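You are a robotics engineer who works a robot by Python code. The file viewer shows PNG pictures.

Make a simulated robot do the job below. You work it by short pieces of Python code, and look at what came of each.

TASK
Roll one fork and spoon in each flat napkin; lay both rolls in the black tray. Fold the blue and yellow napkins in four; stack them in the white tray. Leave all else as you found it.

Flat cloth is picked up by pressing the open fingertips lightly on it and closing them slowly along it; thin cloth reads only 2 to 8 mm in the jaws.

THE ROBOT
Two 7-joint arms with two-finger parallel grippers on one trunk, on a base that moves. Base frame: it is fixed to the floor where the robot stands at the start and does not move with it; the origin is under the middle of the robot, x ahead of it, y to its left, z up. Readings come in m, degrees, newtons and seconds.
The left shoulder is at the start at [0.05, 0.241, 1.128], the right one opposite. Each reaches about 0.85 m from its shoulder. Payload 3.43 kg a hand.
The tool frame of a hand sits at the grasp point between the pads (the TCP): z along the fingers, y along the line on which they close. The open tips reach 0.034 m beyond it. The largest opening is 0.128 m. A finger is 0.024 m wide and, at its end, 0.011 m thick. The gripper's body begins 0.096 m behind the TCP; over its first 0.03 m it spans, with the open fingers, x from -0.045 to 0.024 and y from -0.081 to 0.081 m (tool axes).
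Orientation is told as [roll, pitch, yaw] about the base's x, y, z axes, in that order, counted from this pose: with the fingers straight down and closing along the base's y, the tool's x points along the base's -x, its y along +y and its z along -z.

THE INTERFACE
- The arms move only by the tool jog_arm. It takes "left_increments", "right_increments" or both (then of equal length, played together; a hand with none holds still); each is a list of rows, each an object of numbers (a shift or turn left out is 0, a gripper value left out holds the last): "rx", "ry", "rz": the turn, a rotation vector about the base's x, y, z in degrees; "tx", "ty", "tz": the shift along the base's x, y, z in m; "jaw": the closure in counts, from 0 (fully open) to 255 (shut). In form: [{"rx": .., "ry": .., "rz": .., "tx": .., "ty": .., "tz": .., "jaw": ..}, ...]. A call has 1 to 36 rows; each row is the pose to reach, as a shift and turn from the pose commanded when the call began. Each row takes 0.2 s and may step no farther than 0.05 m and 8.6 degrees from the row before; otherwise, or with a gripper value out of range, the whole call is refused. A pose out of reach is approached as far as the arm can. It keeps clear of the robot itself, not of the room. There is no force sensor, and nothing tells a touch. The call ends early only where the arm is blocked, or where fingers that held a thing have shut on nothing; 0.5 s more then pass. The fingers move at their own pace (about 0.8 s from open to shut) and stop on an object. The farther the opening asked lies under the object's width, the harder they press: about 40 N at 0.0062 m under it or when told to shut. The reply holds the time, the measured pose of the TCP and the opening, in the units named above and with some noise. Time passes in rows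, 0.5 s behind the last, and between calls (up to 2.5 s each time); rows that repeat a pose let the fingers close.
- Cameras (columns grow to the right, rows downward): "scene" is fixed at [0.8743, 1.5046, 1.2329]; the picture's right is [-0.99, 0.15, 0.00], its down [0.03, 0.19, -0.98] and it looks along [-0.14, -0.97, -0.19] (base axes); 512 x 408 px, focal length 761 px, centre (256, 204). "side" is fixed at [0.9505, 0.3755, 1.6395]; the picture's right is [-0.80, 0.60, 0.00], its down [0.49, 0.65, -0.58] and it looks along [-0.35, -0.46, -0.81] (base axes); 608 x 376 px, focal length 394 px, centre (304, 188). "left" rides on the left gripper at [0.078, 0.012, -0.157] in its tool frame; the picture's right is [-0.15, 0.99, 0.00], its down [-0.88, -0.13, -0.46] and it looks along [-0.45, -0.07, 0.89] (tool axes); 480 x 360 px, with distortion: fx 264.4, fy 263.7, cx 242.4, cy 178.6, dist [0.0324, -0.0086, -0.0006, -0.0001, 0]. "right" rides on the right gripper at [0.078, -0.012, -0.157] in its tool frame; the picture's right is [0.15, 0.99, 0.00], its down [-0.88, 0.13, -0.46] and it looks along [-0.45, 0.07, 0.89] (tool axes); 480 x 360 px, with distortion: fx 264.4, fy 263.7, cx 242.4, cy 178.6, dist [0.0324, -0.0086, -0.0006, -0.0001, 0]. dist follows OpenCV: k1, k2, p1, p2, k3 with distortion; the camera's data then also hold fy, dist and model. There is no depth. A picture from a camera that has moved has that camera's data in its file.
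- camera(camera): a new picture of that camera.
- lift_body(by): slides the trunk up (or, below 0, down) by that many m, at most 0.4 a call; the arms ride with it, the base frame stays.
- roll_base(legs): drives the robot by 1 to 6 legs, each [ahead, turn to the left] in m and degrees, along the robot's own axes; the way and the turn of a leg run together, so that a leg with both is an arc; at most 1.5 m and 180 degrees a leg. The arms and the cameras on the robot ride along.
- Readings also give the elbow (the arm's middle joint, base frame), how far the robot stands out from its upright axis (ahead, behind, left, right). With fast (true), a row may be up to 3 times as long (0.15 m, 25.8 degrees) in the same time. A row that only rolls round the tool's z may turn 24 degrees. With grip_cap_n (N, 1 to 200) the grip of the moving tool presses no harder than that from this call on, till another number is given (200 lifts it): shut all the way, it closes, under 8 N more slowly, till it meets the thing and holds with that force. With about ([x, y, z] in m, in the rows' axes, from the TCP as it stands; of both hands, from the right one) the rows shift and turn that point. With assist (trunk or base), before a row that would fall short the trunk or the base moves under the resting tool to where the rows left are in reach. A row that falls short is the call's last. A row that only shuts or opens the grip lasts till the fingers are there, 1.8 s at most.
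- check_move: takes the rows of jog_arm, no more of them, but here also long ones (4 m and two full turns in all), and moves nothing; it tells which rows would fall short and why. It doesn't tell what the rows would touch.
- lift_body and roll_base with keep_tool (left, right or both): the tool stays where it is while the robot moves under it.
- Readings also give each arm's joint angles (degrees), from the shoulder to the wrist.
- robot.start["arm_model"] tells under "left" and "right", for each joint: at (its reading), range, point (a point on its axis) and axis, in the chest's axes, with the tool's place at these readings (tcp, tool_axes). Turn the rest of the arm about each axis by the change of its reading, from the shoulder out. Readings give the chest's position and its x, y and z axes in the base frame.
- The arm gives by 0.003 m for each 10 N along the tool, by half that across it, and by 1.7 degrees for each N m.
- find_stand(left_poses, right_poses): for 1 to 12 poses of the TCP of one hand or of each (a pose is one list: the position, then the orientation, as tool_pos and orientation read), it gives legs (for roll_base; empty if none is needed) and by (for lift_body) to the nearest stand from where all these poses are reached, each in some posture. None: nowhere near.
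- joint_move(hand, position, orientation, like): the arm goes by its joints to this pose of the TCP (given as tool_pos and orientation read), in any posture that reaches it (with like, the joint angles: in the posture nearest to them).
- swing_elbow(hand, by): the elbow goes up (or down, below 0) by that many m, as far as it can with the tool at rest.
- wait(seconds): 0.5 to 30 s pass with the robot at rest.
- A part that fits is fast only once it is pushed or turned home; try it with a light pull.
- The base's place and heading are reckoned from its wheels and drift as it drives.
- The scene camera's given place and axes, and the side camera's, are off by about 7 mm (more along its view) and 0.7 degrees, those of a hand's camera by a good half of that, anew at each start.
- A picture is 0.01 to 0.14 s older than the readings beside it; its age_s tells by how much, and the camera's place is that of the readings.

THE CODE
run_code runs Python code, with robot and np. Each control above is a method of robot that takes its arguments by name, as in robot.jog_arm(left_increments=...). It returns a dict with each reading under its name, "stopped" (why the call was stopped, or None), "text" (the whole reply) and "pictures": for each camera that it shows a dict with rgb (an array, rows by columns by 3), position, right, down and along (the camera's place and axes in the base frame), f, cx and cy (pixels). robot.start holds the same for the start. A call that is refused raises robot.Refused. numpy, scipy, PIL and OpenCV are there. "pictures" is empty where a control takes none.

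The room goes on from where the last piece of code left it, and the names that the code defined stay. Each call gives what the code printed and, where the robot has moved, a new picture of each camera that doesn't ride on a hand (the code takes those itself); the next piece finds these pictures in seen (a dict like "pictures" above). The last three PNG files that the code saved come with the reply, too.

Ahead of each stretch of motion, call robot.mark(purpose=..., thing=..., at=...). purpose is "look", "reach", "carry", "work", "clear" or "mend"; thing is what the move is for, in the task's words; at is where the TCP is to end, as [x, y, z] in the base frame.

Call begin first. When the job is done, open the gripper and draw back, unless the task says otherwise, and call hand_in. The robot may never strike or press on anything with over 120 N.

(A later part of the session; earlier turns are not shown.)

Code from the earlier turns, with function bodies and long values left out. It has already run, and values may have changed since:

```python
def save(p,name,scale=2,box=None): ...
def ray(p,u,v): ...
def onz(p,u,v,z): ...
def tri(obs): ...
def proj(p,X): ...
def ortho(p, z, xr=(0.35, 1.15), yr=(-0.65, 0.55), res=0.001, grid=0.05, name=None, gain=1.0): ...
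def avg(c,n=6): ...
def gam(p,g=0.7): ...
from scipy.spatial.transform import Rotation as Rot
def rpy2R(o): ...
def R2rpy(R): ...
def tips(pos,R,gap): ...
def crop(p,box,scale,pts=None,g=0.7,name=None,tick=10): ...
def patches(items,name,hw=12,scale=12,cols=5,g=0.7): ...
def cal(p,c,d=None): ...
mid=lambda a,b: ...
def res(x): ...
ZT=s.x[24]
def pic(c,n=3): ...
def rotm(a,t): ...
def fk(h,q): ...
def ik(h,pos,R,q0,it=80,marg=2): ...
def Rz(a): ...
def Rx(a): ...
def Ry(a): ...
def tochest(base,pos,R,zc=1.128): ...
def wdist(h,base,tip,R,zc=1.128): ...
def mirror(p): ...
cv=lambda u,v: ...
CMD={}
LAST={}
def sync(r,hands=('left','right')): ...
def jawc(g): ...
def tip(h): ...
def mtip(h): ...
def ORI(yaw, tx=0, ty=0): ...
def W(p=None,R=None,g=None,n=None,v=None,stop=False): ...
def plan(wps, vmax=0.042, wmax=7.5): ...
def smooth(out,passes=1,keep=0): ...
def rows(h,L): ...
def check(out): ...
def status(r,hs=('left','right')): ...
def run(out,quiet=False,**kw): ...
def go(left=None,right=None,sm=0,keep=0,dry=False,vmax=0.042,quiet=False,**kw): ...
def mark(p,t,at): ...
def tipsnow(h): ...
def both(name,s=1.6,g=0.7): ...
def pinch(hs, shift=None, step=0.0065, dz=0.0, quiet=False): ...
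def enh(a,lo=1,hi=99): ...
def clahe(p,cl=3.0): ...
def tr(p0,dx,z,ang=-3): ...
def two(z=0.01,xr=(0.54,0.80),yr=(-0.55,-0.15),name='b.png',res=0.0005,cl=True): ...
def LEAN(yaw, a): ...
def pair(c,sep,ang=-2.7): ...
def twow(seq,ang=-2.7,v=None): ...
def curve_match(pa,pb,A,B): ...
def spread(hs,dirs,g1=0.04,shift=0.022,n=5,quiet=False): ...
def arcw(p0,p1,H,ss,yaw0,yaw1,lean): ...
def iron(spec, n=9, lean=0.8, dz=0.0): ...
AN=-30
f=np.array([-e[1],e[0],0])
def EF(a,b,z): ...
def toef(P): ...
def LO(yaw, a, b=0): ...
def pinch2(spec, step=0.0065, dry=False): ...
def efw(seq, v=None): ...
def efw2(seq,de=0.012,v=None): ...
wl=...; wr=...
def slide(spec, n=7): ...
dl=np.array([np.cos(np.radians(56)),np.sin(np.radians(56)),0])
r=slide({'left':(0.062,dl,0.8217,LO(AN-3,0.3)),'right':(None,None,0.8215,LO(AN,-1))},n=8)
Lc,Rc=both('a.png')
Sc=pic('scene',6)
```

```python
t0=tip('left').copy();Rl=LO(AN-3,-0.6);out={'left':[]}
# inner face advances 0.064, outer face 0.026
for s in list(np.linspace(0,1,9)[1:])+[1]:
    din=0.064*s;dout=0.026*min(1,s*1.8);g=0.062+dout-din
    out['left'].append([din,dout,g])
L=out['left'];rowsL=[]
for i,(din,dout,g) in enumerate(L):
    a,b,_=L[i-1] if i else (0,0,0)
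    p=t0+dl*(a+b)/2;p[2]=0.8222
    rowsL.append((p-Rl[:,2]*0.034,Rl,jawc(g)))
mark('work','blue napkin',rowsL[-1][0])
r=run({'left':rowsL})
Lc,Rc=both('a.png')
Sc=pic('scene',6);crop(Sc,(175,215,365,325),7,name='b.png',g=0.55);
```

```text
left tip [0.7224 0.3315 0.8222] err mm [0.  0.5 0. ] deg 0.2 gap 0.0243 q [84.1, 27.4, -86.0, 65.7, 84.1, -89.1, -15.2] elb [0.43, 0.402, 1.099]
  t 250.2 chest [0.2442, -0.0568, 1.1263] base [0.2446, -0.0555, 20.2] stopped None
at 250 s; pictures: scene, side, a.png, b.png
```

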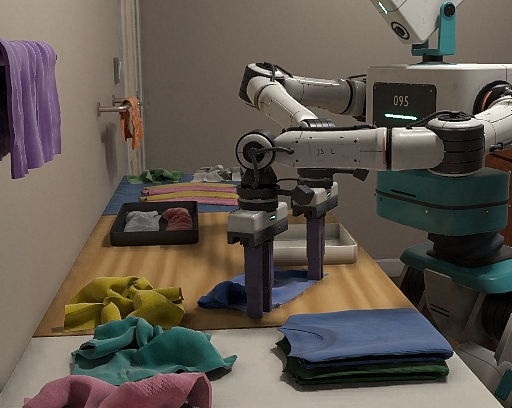

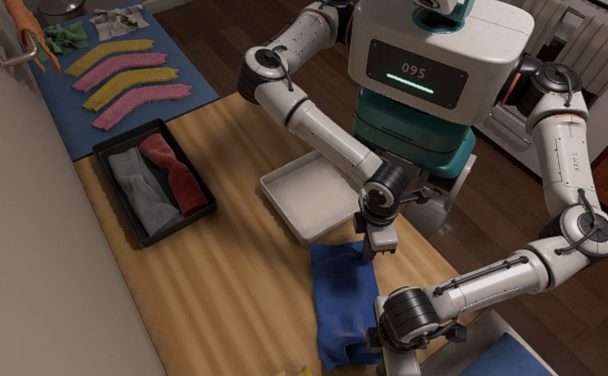

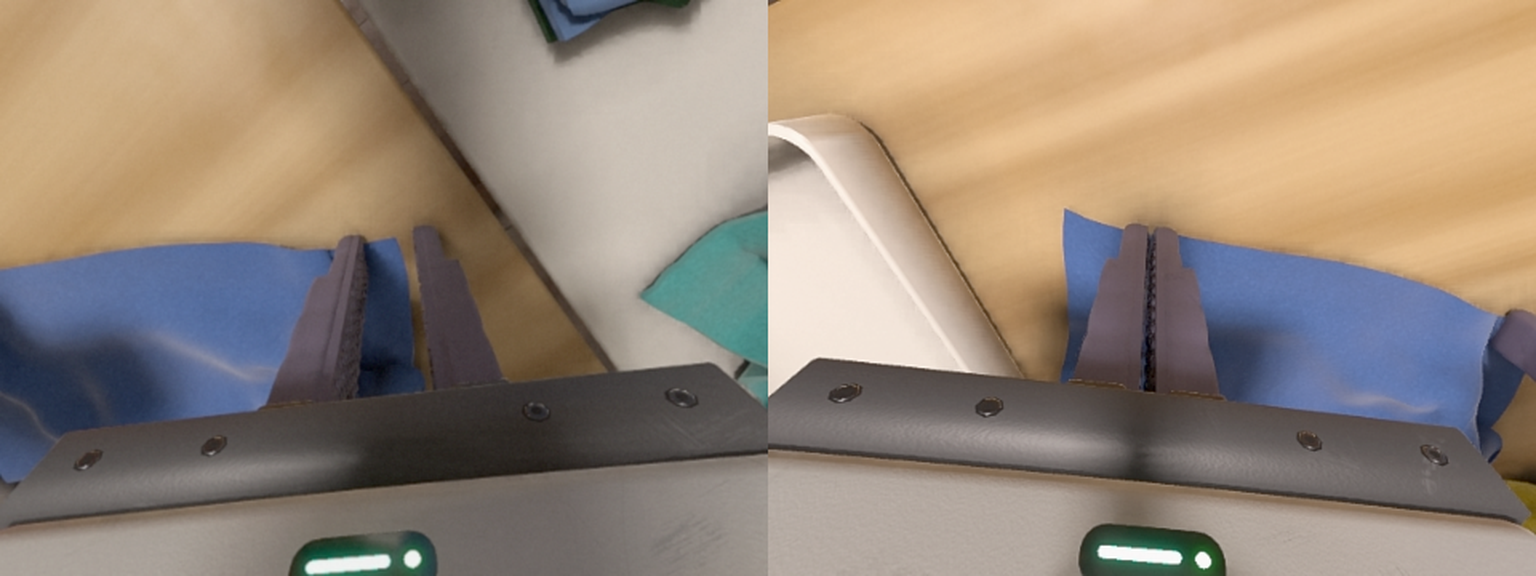

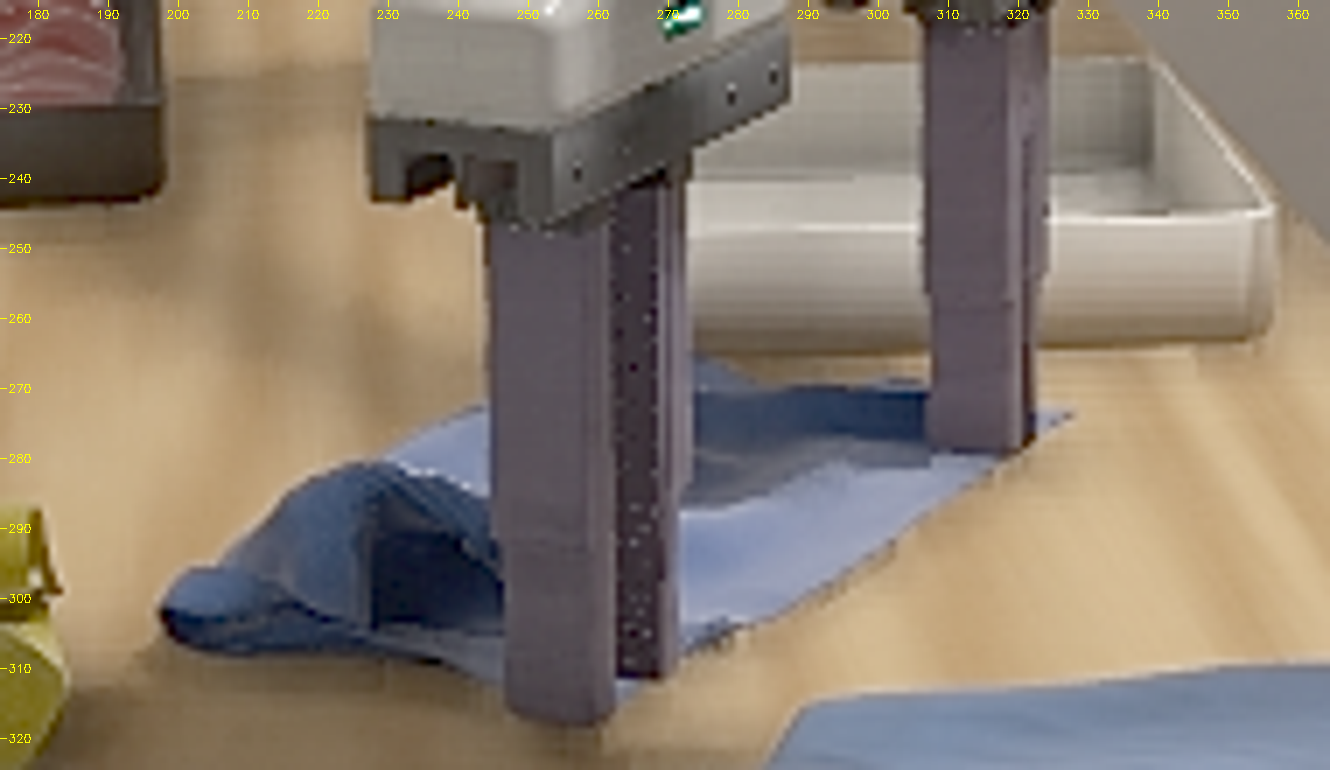

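```python
mark('work','blue napkin',tip('right')-f*0.024+[0,0,0.034])
r=slide({'left':(None,None,0.8212,None),'right':(0.05,-f,-0.8207,LO(AN,-0.8))},n=7)
Lc,Rc=both('a.png')
two(0.002,xr=(0.50,0.86),yr=(0.02,0.40),name='c.png',res=0.0005)
S=pic('side',6);crop(S,(295,215,460,376),6.5,name='b.png',g=0.55);
```

```text
left tip [0.7221 0.3307 0.822 ] err mm [-0.3 -0.2  0.8] deg 0.1 gap 0.0243 q [84.1, 27.5, -86.0, 65.9, 84.1, -89.0, -15.0] elb [0.43, 0.402, 1.099]
  right tip [0.5805 0.1295 0.8216] err mm [-0.1  0.1  0.9] deg 0.3 gap 0.0495 q [100.6, 1.7, -107.1, 94.8, -81.3, 72.1, -39.7] elb [0.659, -0.15, 1.178]
  t 252.3 chest [0.2441, -0.0568, 1.1263] base [0.2446, -0.0555, 20.2] stopped None
at 252 s; pictures: scene, side, a.png, c.png, b.png
```

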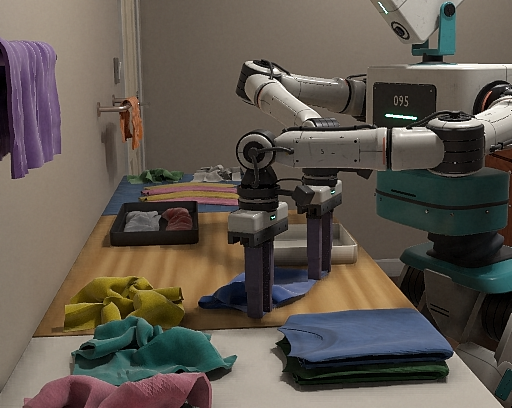

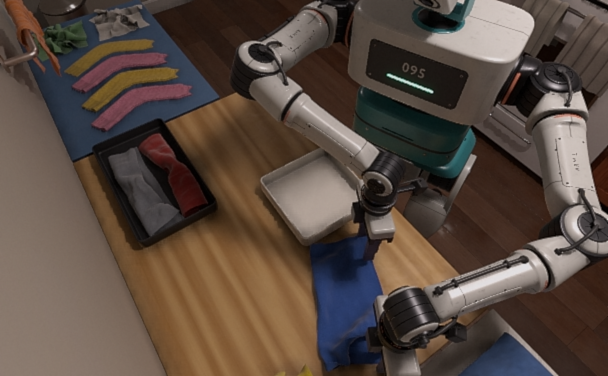

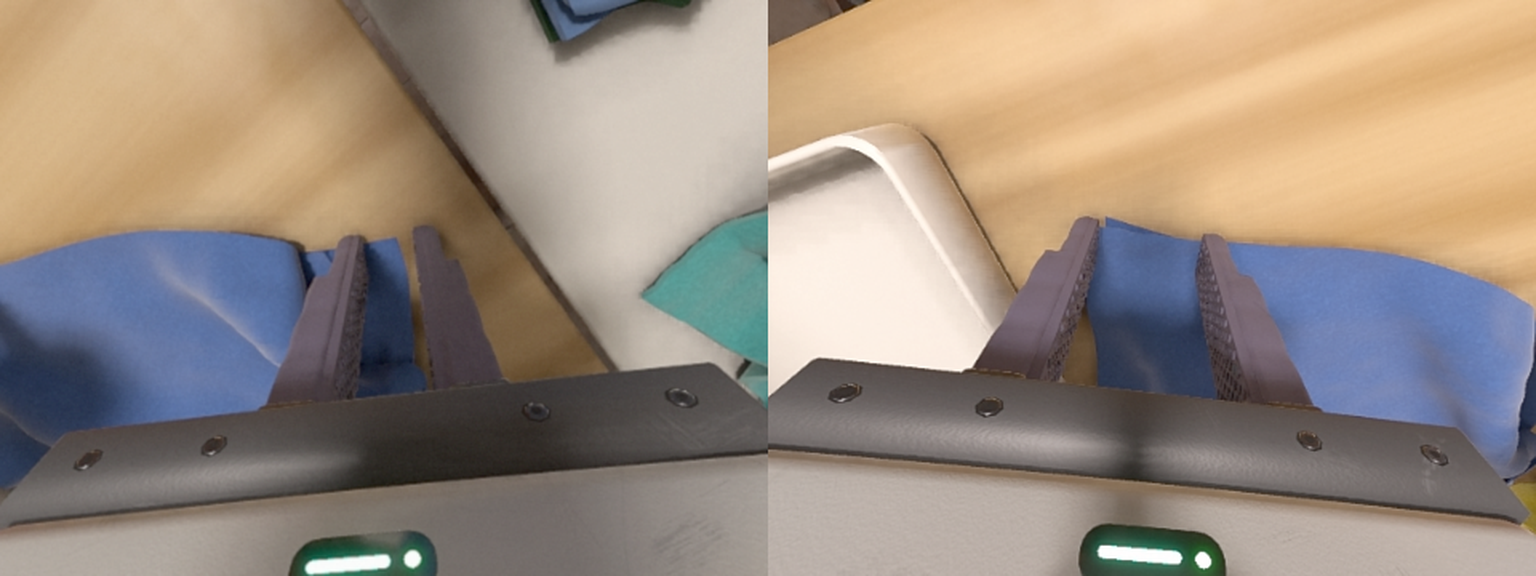

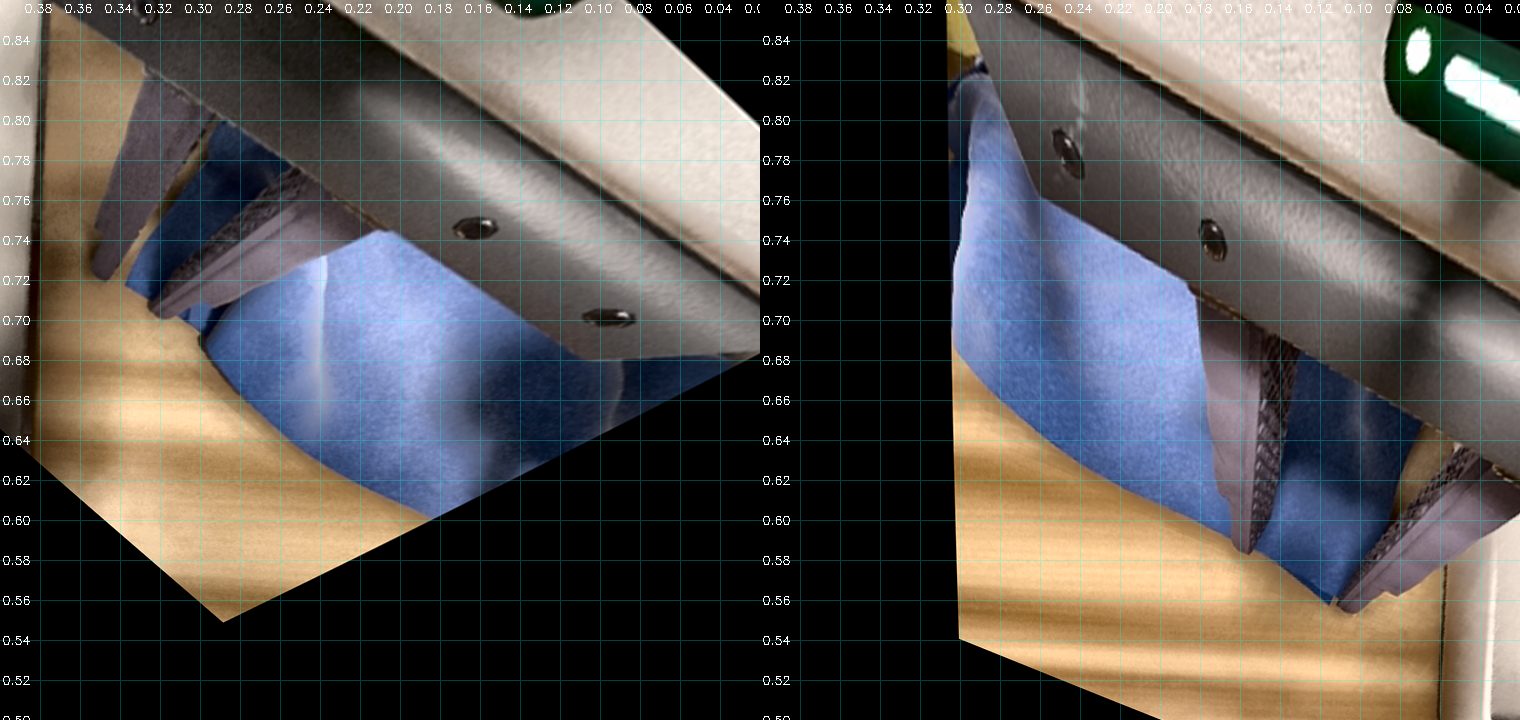

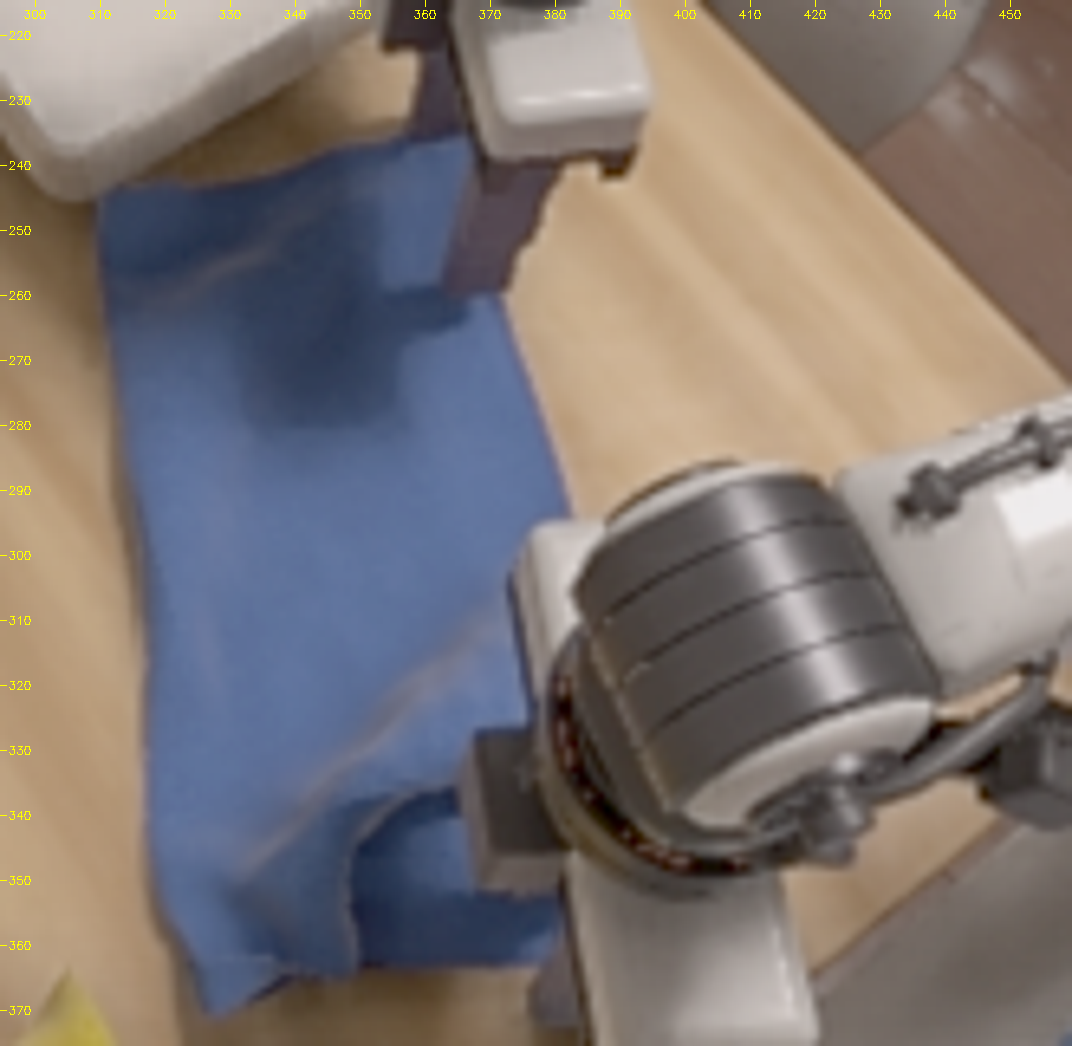

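```python
Sc=pic('scene',10);Lc=pic('left',8);S=pic('side',8)
crop(Sc,(190,255,330,325),10,name='a.png',g=0.5)
crop(clahe(Lc),(130,125,290,260),8,name='b.png',g=0.6)
crop(S,(315,315,400,376),14,name='c.png',g=0.45);
```

```text
at 252 s; pictures: a.png, b.png, c.png
```

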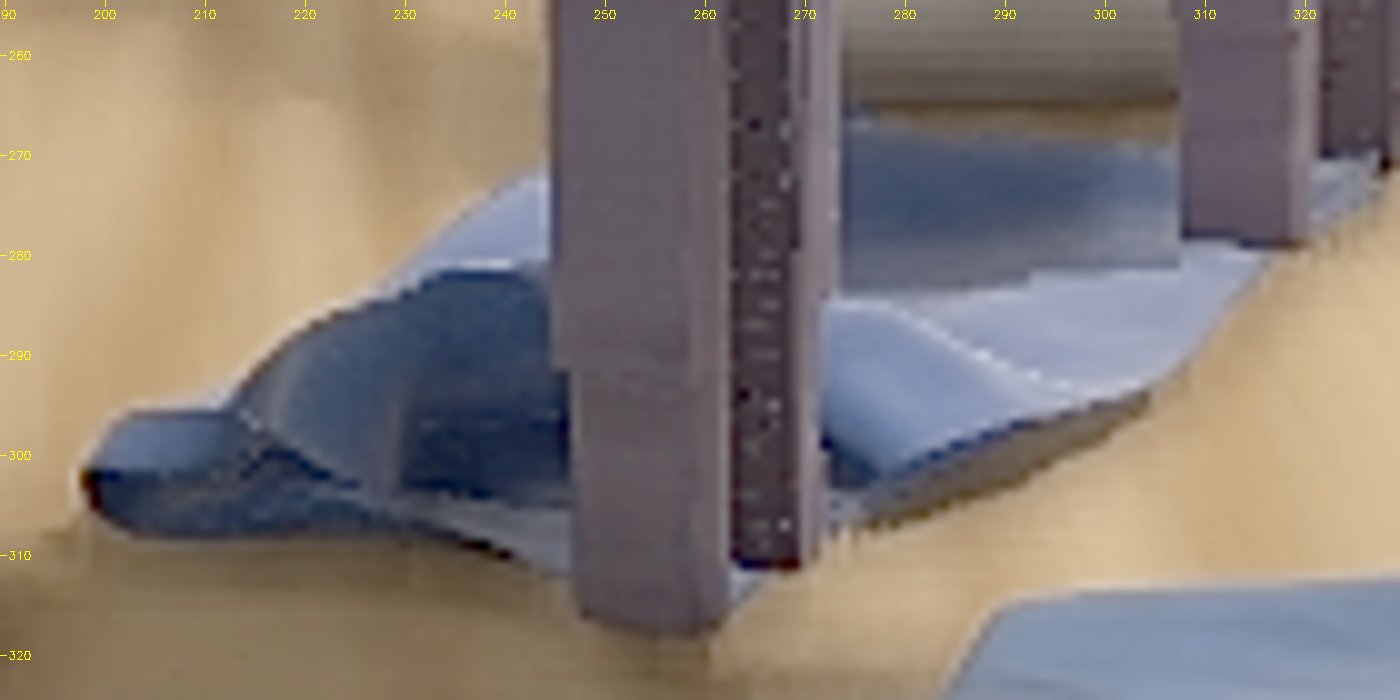

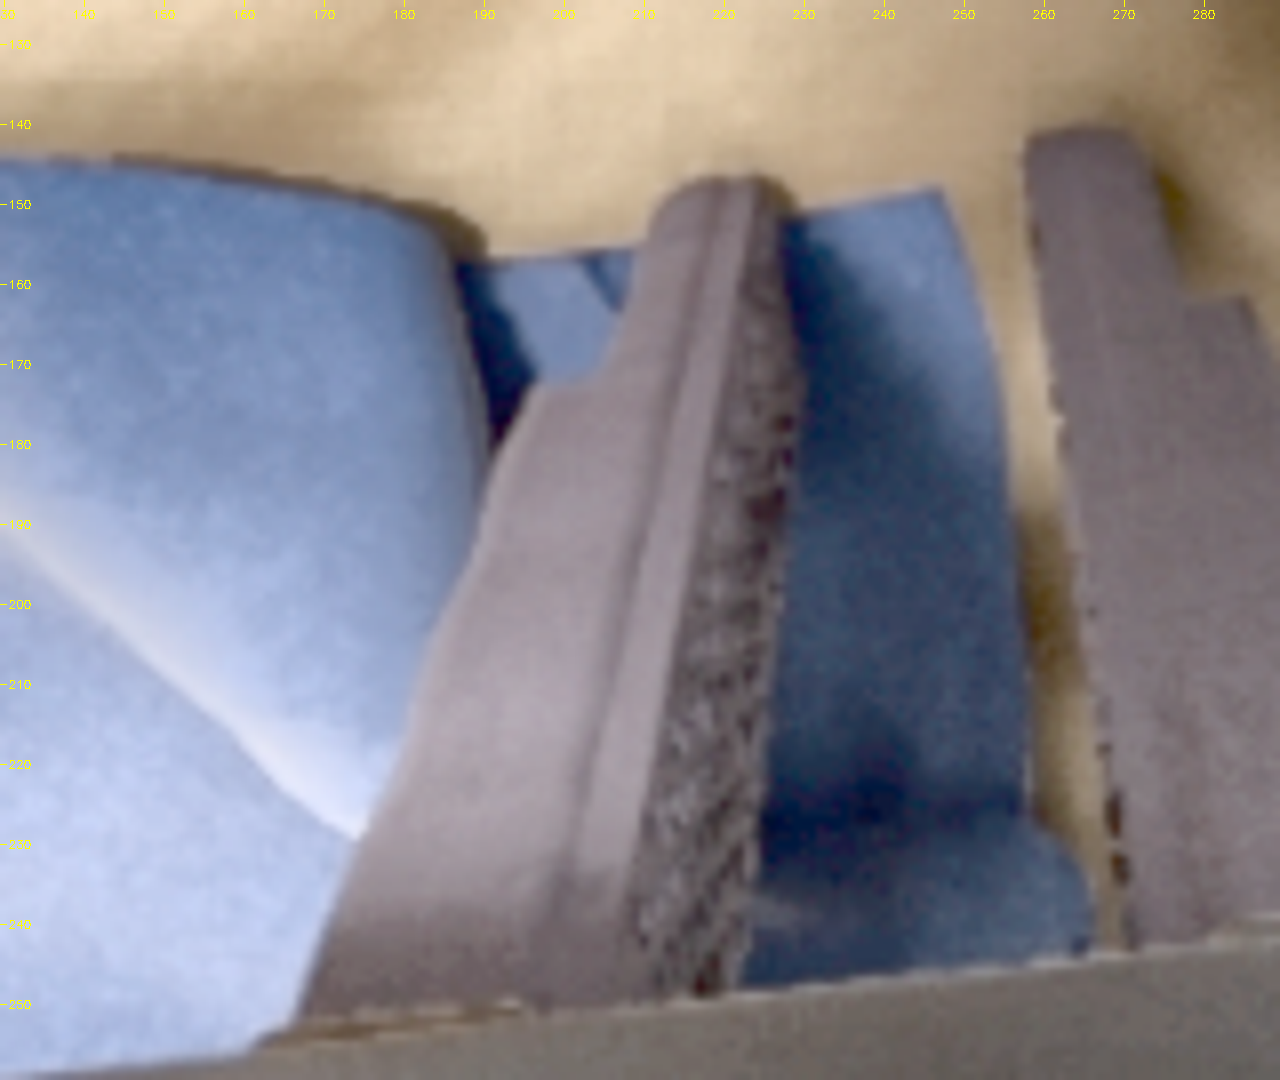

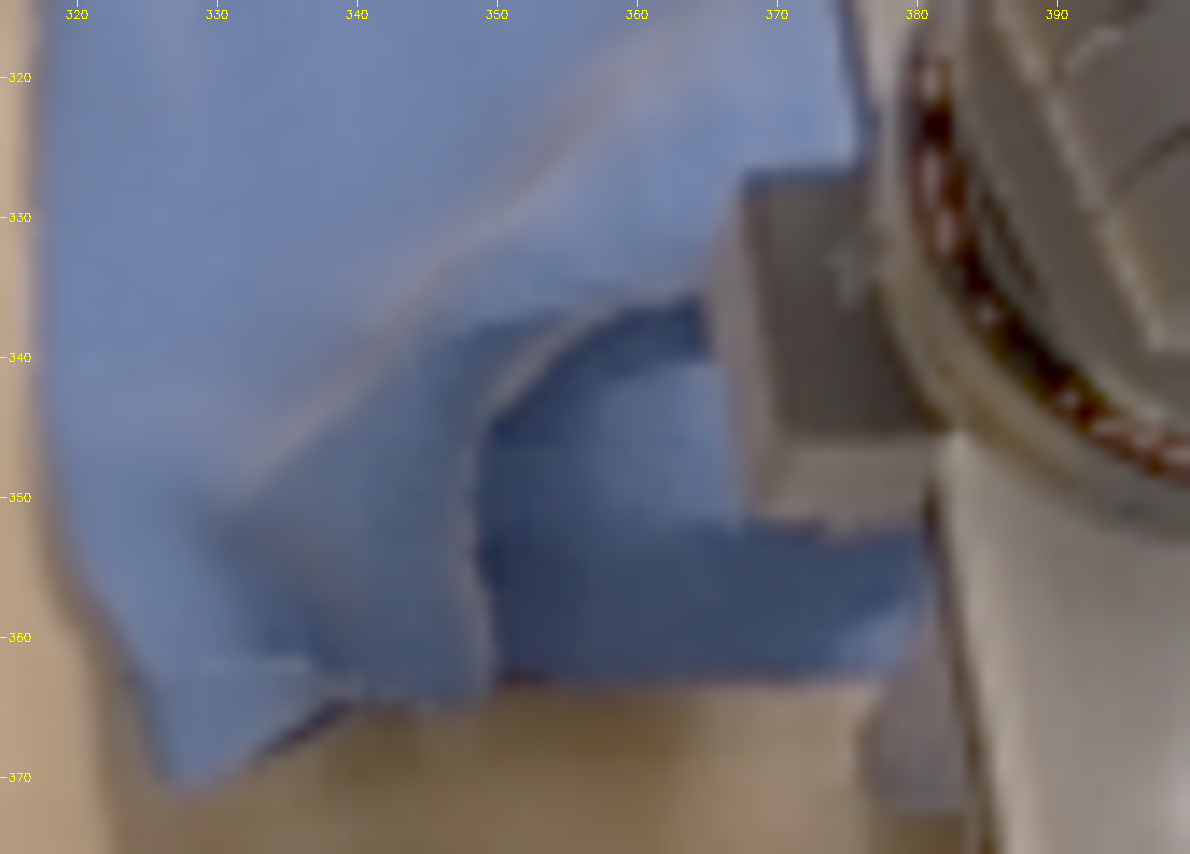

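```python
Rc=pic('right',6)
for n,(p,u,v,z) in {'creaseR':(S,310,243.5,0.005),'creaseL':(S,327,371,0.008),'creaseM':(S,316.5,305,0.005),'hemM':(S,380,285,0.003),'BL':(Lc,247,148,0.001),'R':(Rc,211,136,0.001),'sideL':(S,355,363.5,0.001),'sideR':(S,335,241.5,0.002)}.items():
    print(n,toef(onz(p,u,v,ZT+z)))
crop(S,(250,135,390,255),9,name='a.png',g=1.0)
crop(Sc,(240,215,370,275),10,name='b.png',g=1.0)
ortho(S,ZT+0.042,xr=(0.42,0.74),yr=(-0.22,0.10),res=0.0004,grid=0.02,name='c.png');
```

```text
creaseR [0.5619 0.3792 0.005 ]
creaseL [0.566  0.6526 0.008 ]
creaseM [0.5674 0.5235 0.005 ]
hemM [0.4248 0.4961 0.003 ]
BL [0.4529 0.6512 0.001 ]
R [0.426  0.3792 0.001 ]
sideL [0.5097 0.6448 0.001 ]
sideR [0.5033 0.3796 0.002 ]
at 252 s; pictures: a.png, b.png, c.png
```

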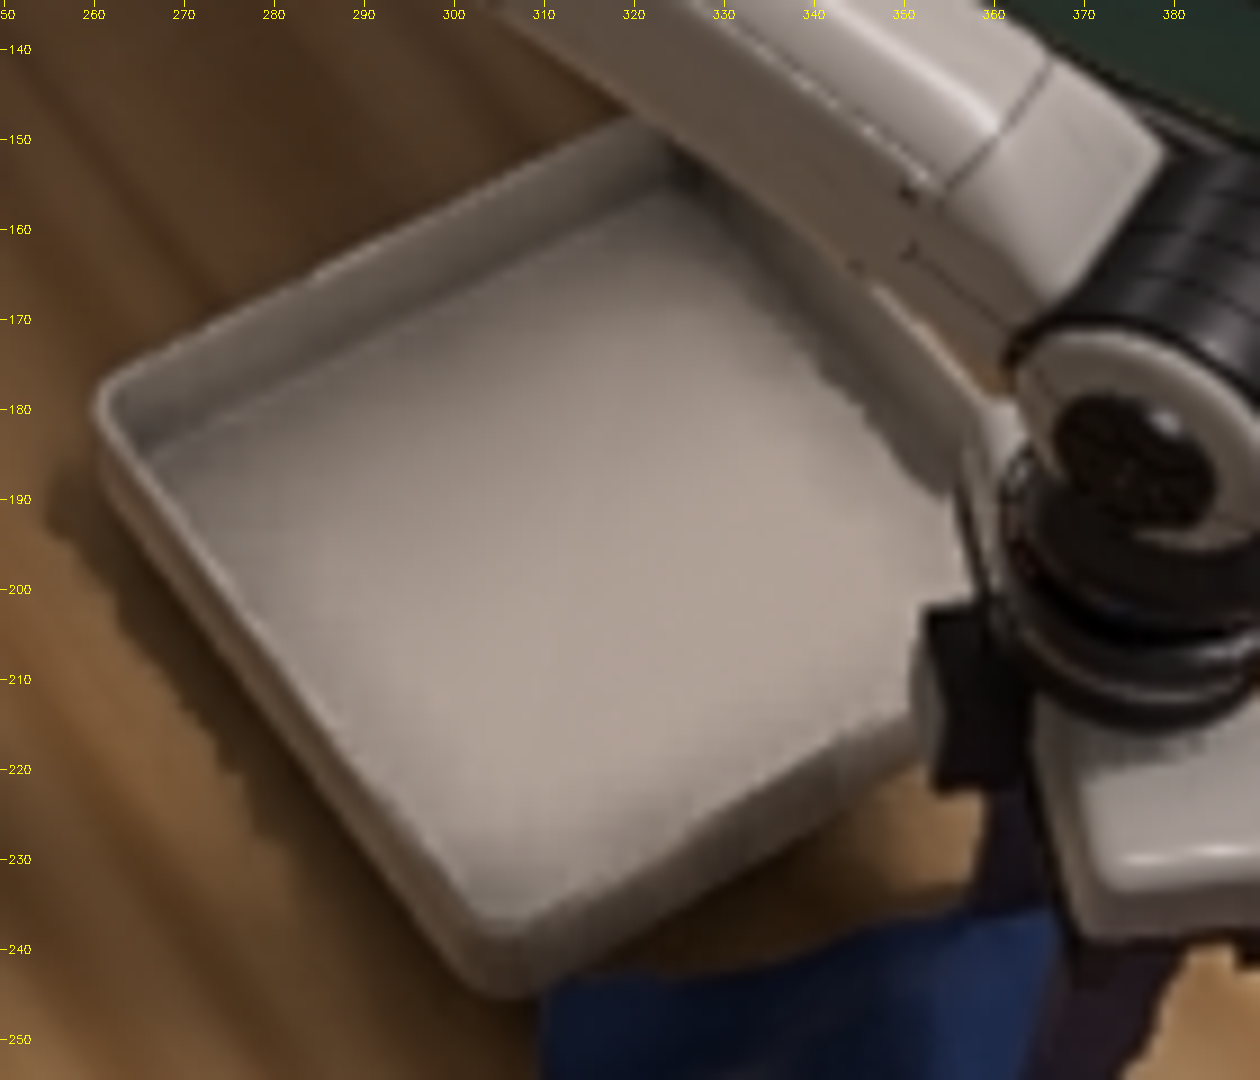

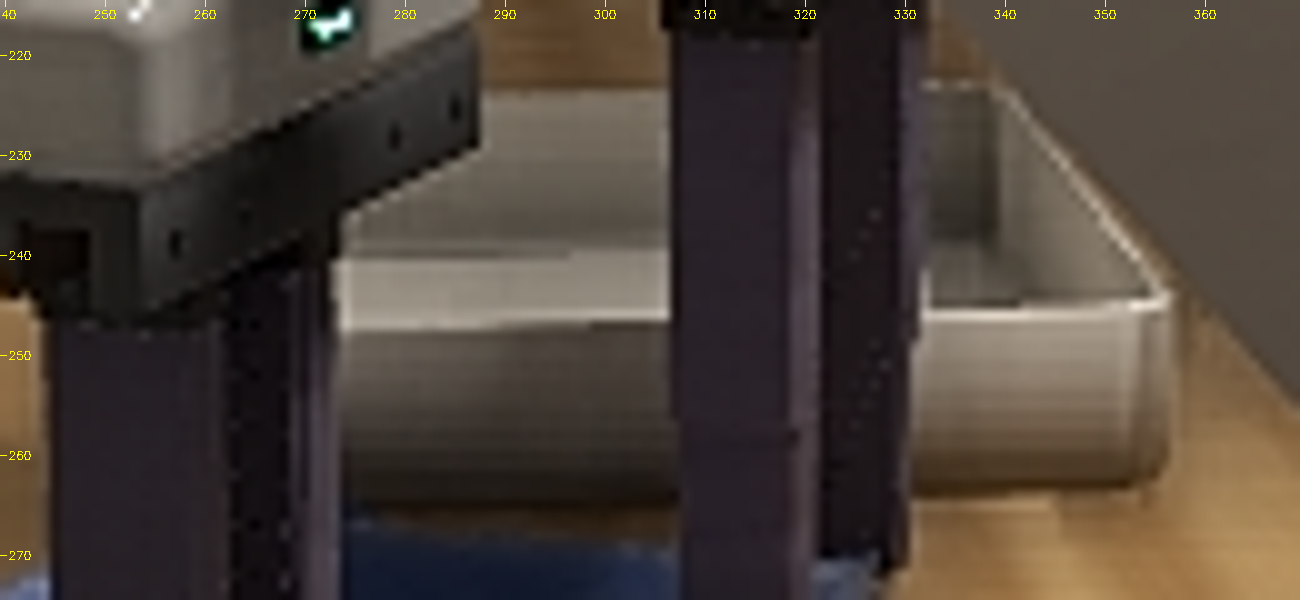

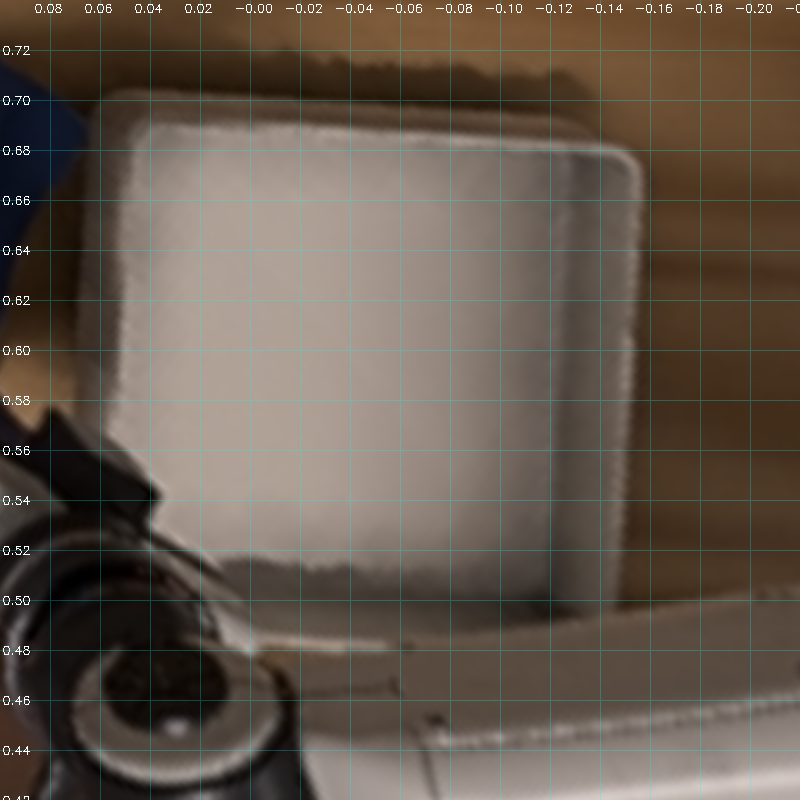

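```python
pl=tip('left').copy();pr=tip('right').copy()
hr=EF(0.497,0.5135,0.05);hl=np.array([0.755,0.352,ZT+0.135])
wl=[W(pl+[0.002,0.003,0.03],None,n=2),W([0.745,0.347,ZT+0.095],ORI(-33,-4),g=0.04,n=2),W(hl,ORI(-33,-8),g=0.045,n=2)]
wr=[W(pr+[0,0,0.03],ORI(AN),n=2),W((pr+hr)/2+[0,0,0.035],ORI(AN),g=0.05,n=2),W(hr,ORI(AN),g=0.05,n=2)]
r=go(left=wl,right=wr,dry=True);assert 'every row' in r['text'],r['text']
mark('reach','blue napkin',hr+[0,0,0.034])
r=go(left=wl,right=wr,sm=1)
Lc,Rc=both('a.png')
two(0.003,xr=(0.52,0.88),yr=(0.02,0.40),name='c.png',res=0.0005)
Sc=pic('scene',6);crop(Sc,(175,215,365,325),7,name='b.png',g=0.55);
```

```text
check (6 rows): every row is in reach
  left tip [0.7552 0.3519 0.9547] err mm [ 0.2 -0.1  0.3] deg 0.1 gap 0.0453 q [95.3, 27.7, -80.6, 61.7, 86.6, -94.9, -19.4] elb [0.429, 0.403, 1.157]
  right tip [0.6865 0.1962 0.8694] err mm [-0.6 -0.1 -0. ] deg 0.3 gap 0.0498 q [98.6, -8.9, -102.6, 56.0, -74.9, 83.3, -66.9] elb [0.633, -0.099, 1.169]
  t 254.1 chest [0.2444, -0.0568, 1.1281] base [0.2446, -0.0555, 20.2] stopped None
at 254 s; pictures: scene, side, a.png, c.png, b.png
```

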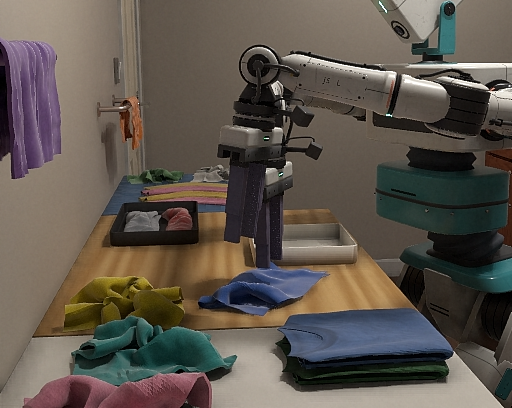

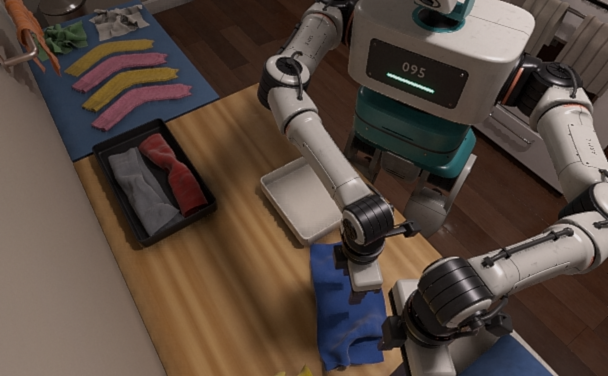

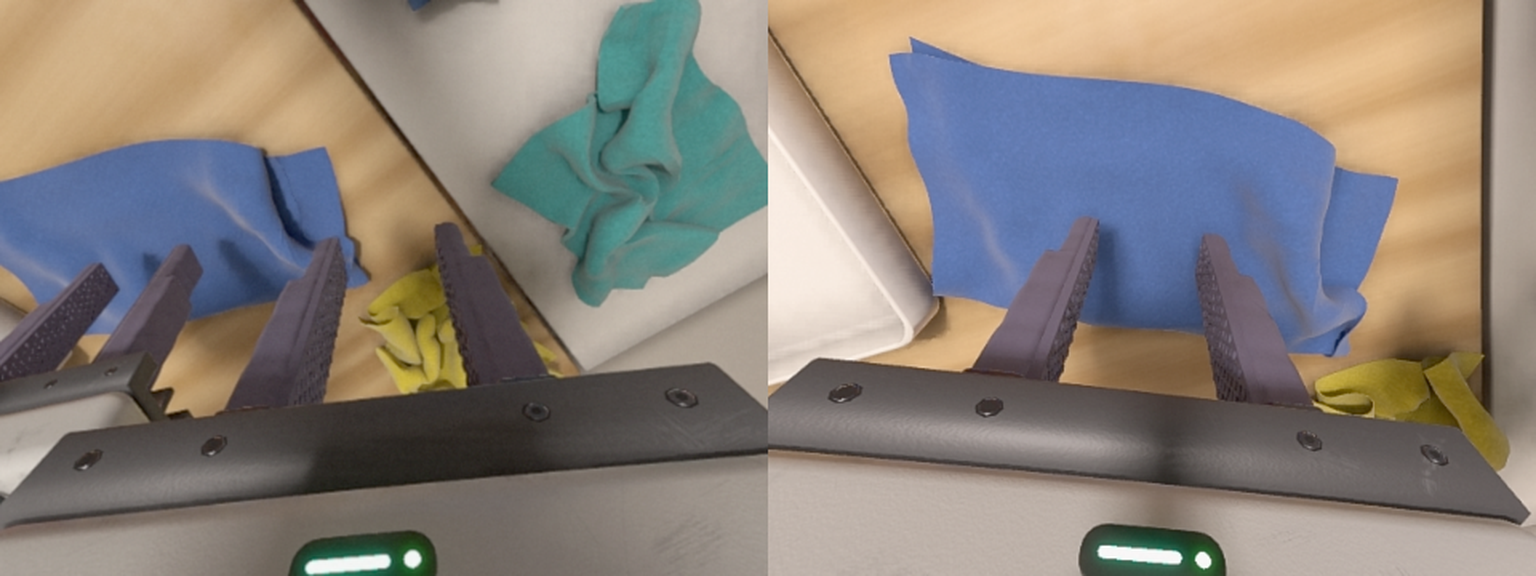

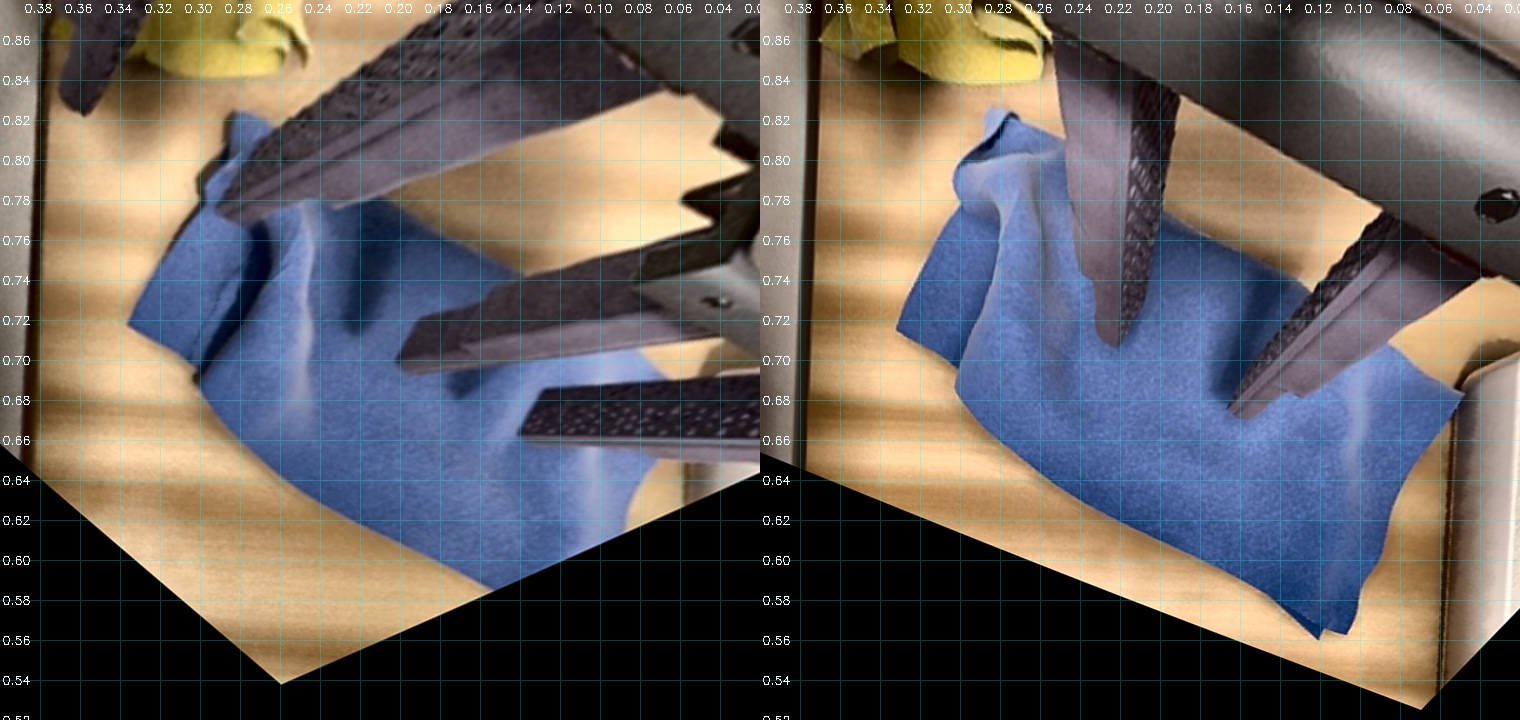

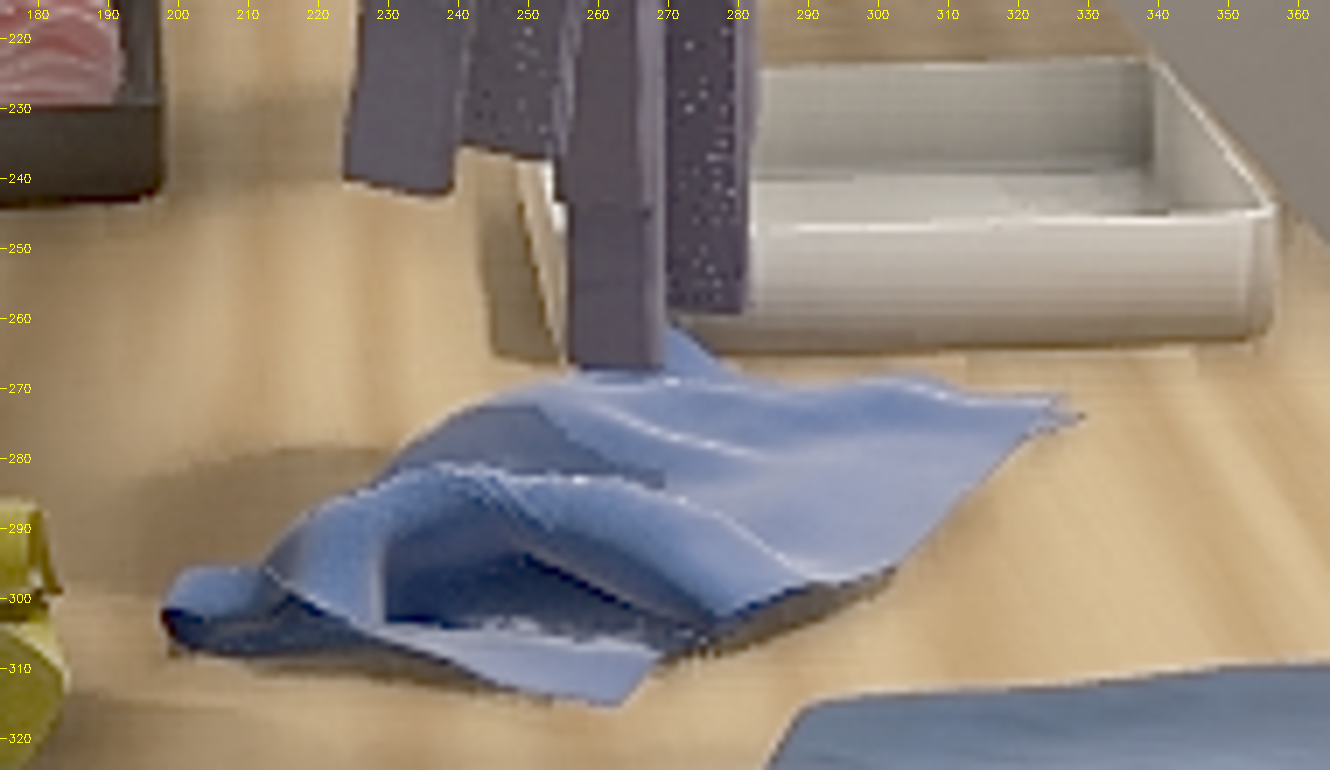

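```python
TA=-3;tx_=np.array([np.cos(np.radians(TA)),np.sin(np.radians(TA)),0]);ty_=np.array([-tx_[1],tx_[0],0]);TC=np.array([0.5815,-0.053,ZT])
def TR(a,b,z): return TC+tx_*a+ty_*b+[0,0,z]
def TO(lean,yaw=TA):
    # body leans toward the tray's -y by lean
    return Rot.from_rotvec(np.radians(lean)*tx_).as_matrix()@ORI(yaw)
print(TO(30)[:,2])
for ln in (20,30,38):
    w=[W(EF(0.497,0.5135,0.14),ORI(AN)),W(TR(0.01,0.17,0.13),TO(0)),W(TR(0,0.10,0.10),TO(ln/2)),W(TR(0,-0.01,0.065),TO(ln)),W(TR(0,-0.045,0.018),TO(ln))]
    r=go(right=w,dry=True);print(ln,r['text'][:400])
```

```text
[ 0.0262  0.4993 -0.866 ]
check (14 rows): right hand would fall short: row 13, 14 (row 13: joint 4 at its end (1 is at the shoulder); short by 0.011 m and 0.0 degrees; the last pose is in reach with the trunk moved by 0.05 m; with assist the robot looks for a place from which the rows are in reach)
20 right hand would fall short: row 13, 14 (row 13: joint 4 at its end (1 is at the shoulder); short by 0.011 m and 0.0 degrees; the last pose is in reach with the trunk moved by 0.05 m; with assist the robot looks for a place from which the rows are in reach)
check (15 rows): right hand would fall short: row 13, 14, 15 (row 13: joint 4 at its end (1 is at the shoulder); short by 0.025 m and 3.0 degrees; the last pose is in reach with the trunk moved by 0.05 m; with assist the robot looks for a place from which the rows are in reach)
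30 right hand would fall short: row 13, 14, 15 (row 13: joint 4 at its end (1 is at the shoulder); short by 0.025 m and 3.0 degrees; the last pose is in reach with the trunk moved by 0.05 m; with assist the robot looks for a place from which the rows are in reach)
check (16 rows): right hand would fall short: row 13, 14, 15, 16 (row 13: joint 4 at its end (1 is at the shoulder); short by 0.015 m and 2.0 degrees; the last pose is in reach with the trunk moved by 0.05 m; with assist the robot looks for a place from which the rows are in reach)
38 right hand would fall short: row 13, 14, 15, 16 (row 13: joint 4 at its end (1 is at the shoulder); short by 0.015 m and 2.0 degrees; the last pose is in reach with the trunk moved by 0.05 m; with assist the robot looks for a place from which the rows are in reach)
at 254 s; pictures: scene, side
```

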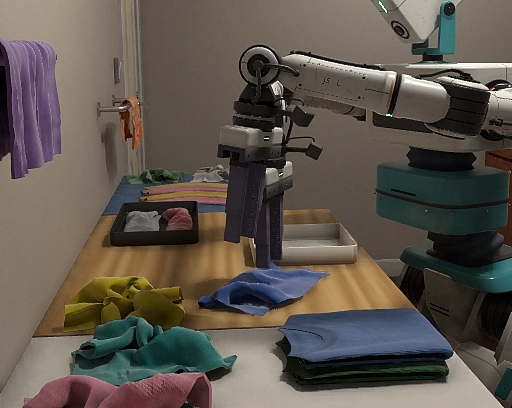

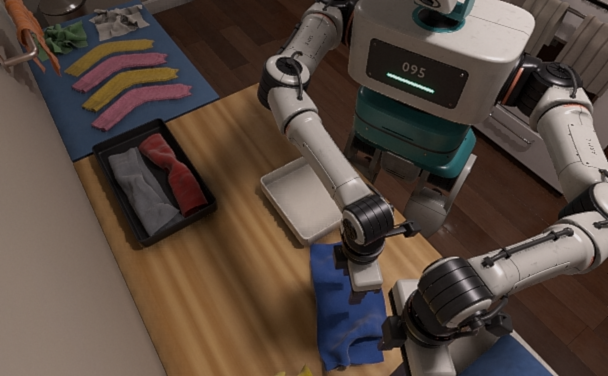

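```python
g0=EF(0.497,0.5135,0.0006)
mark('reach','blue napkin',g0+[0,0,0.034])
r=go(right=[W(g0+[0,0,0.012],ORI(AN),n=2),W(g0,ORI(AN),n=2)])
r=pinch(['right'])
Lc,Rc=both('a.png')
Sc=pic('scene',6);crop(Sc,(175,215,365,325),7,name='b.png',g=0.55);
```

```text
right tip [0.6874 0.1967 0.8213] err mm [0.2 0.3 1.3] deg 0.4 gap 0.0498 q [93.9, -9.4, -105.3, 55.5, -77.7, 78.9, -66.7] elb [0.634, -0.096, 1.143]
  t 255.2 chest [0.2441, -0.0569, 1.1282] base [0.2446, -0.0555, 20.2] stopped None
  right tip [0.6874 0.1969 0.8221] err mm [0.  0.5 2.1] deg 0.5 gap 0.0069 q [94.0, -9.4, -105.3, 55.8, -77.8, 78.8, -66.1] elb [0.634, -0.096, 1.144]
  t 262.9 chest [0.2441, -0.0568, 1.1281] base [0.2446, -0.0555, 20.2] stopped None
at 263 s; pictures: scene, side, a.png, b.png
```

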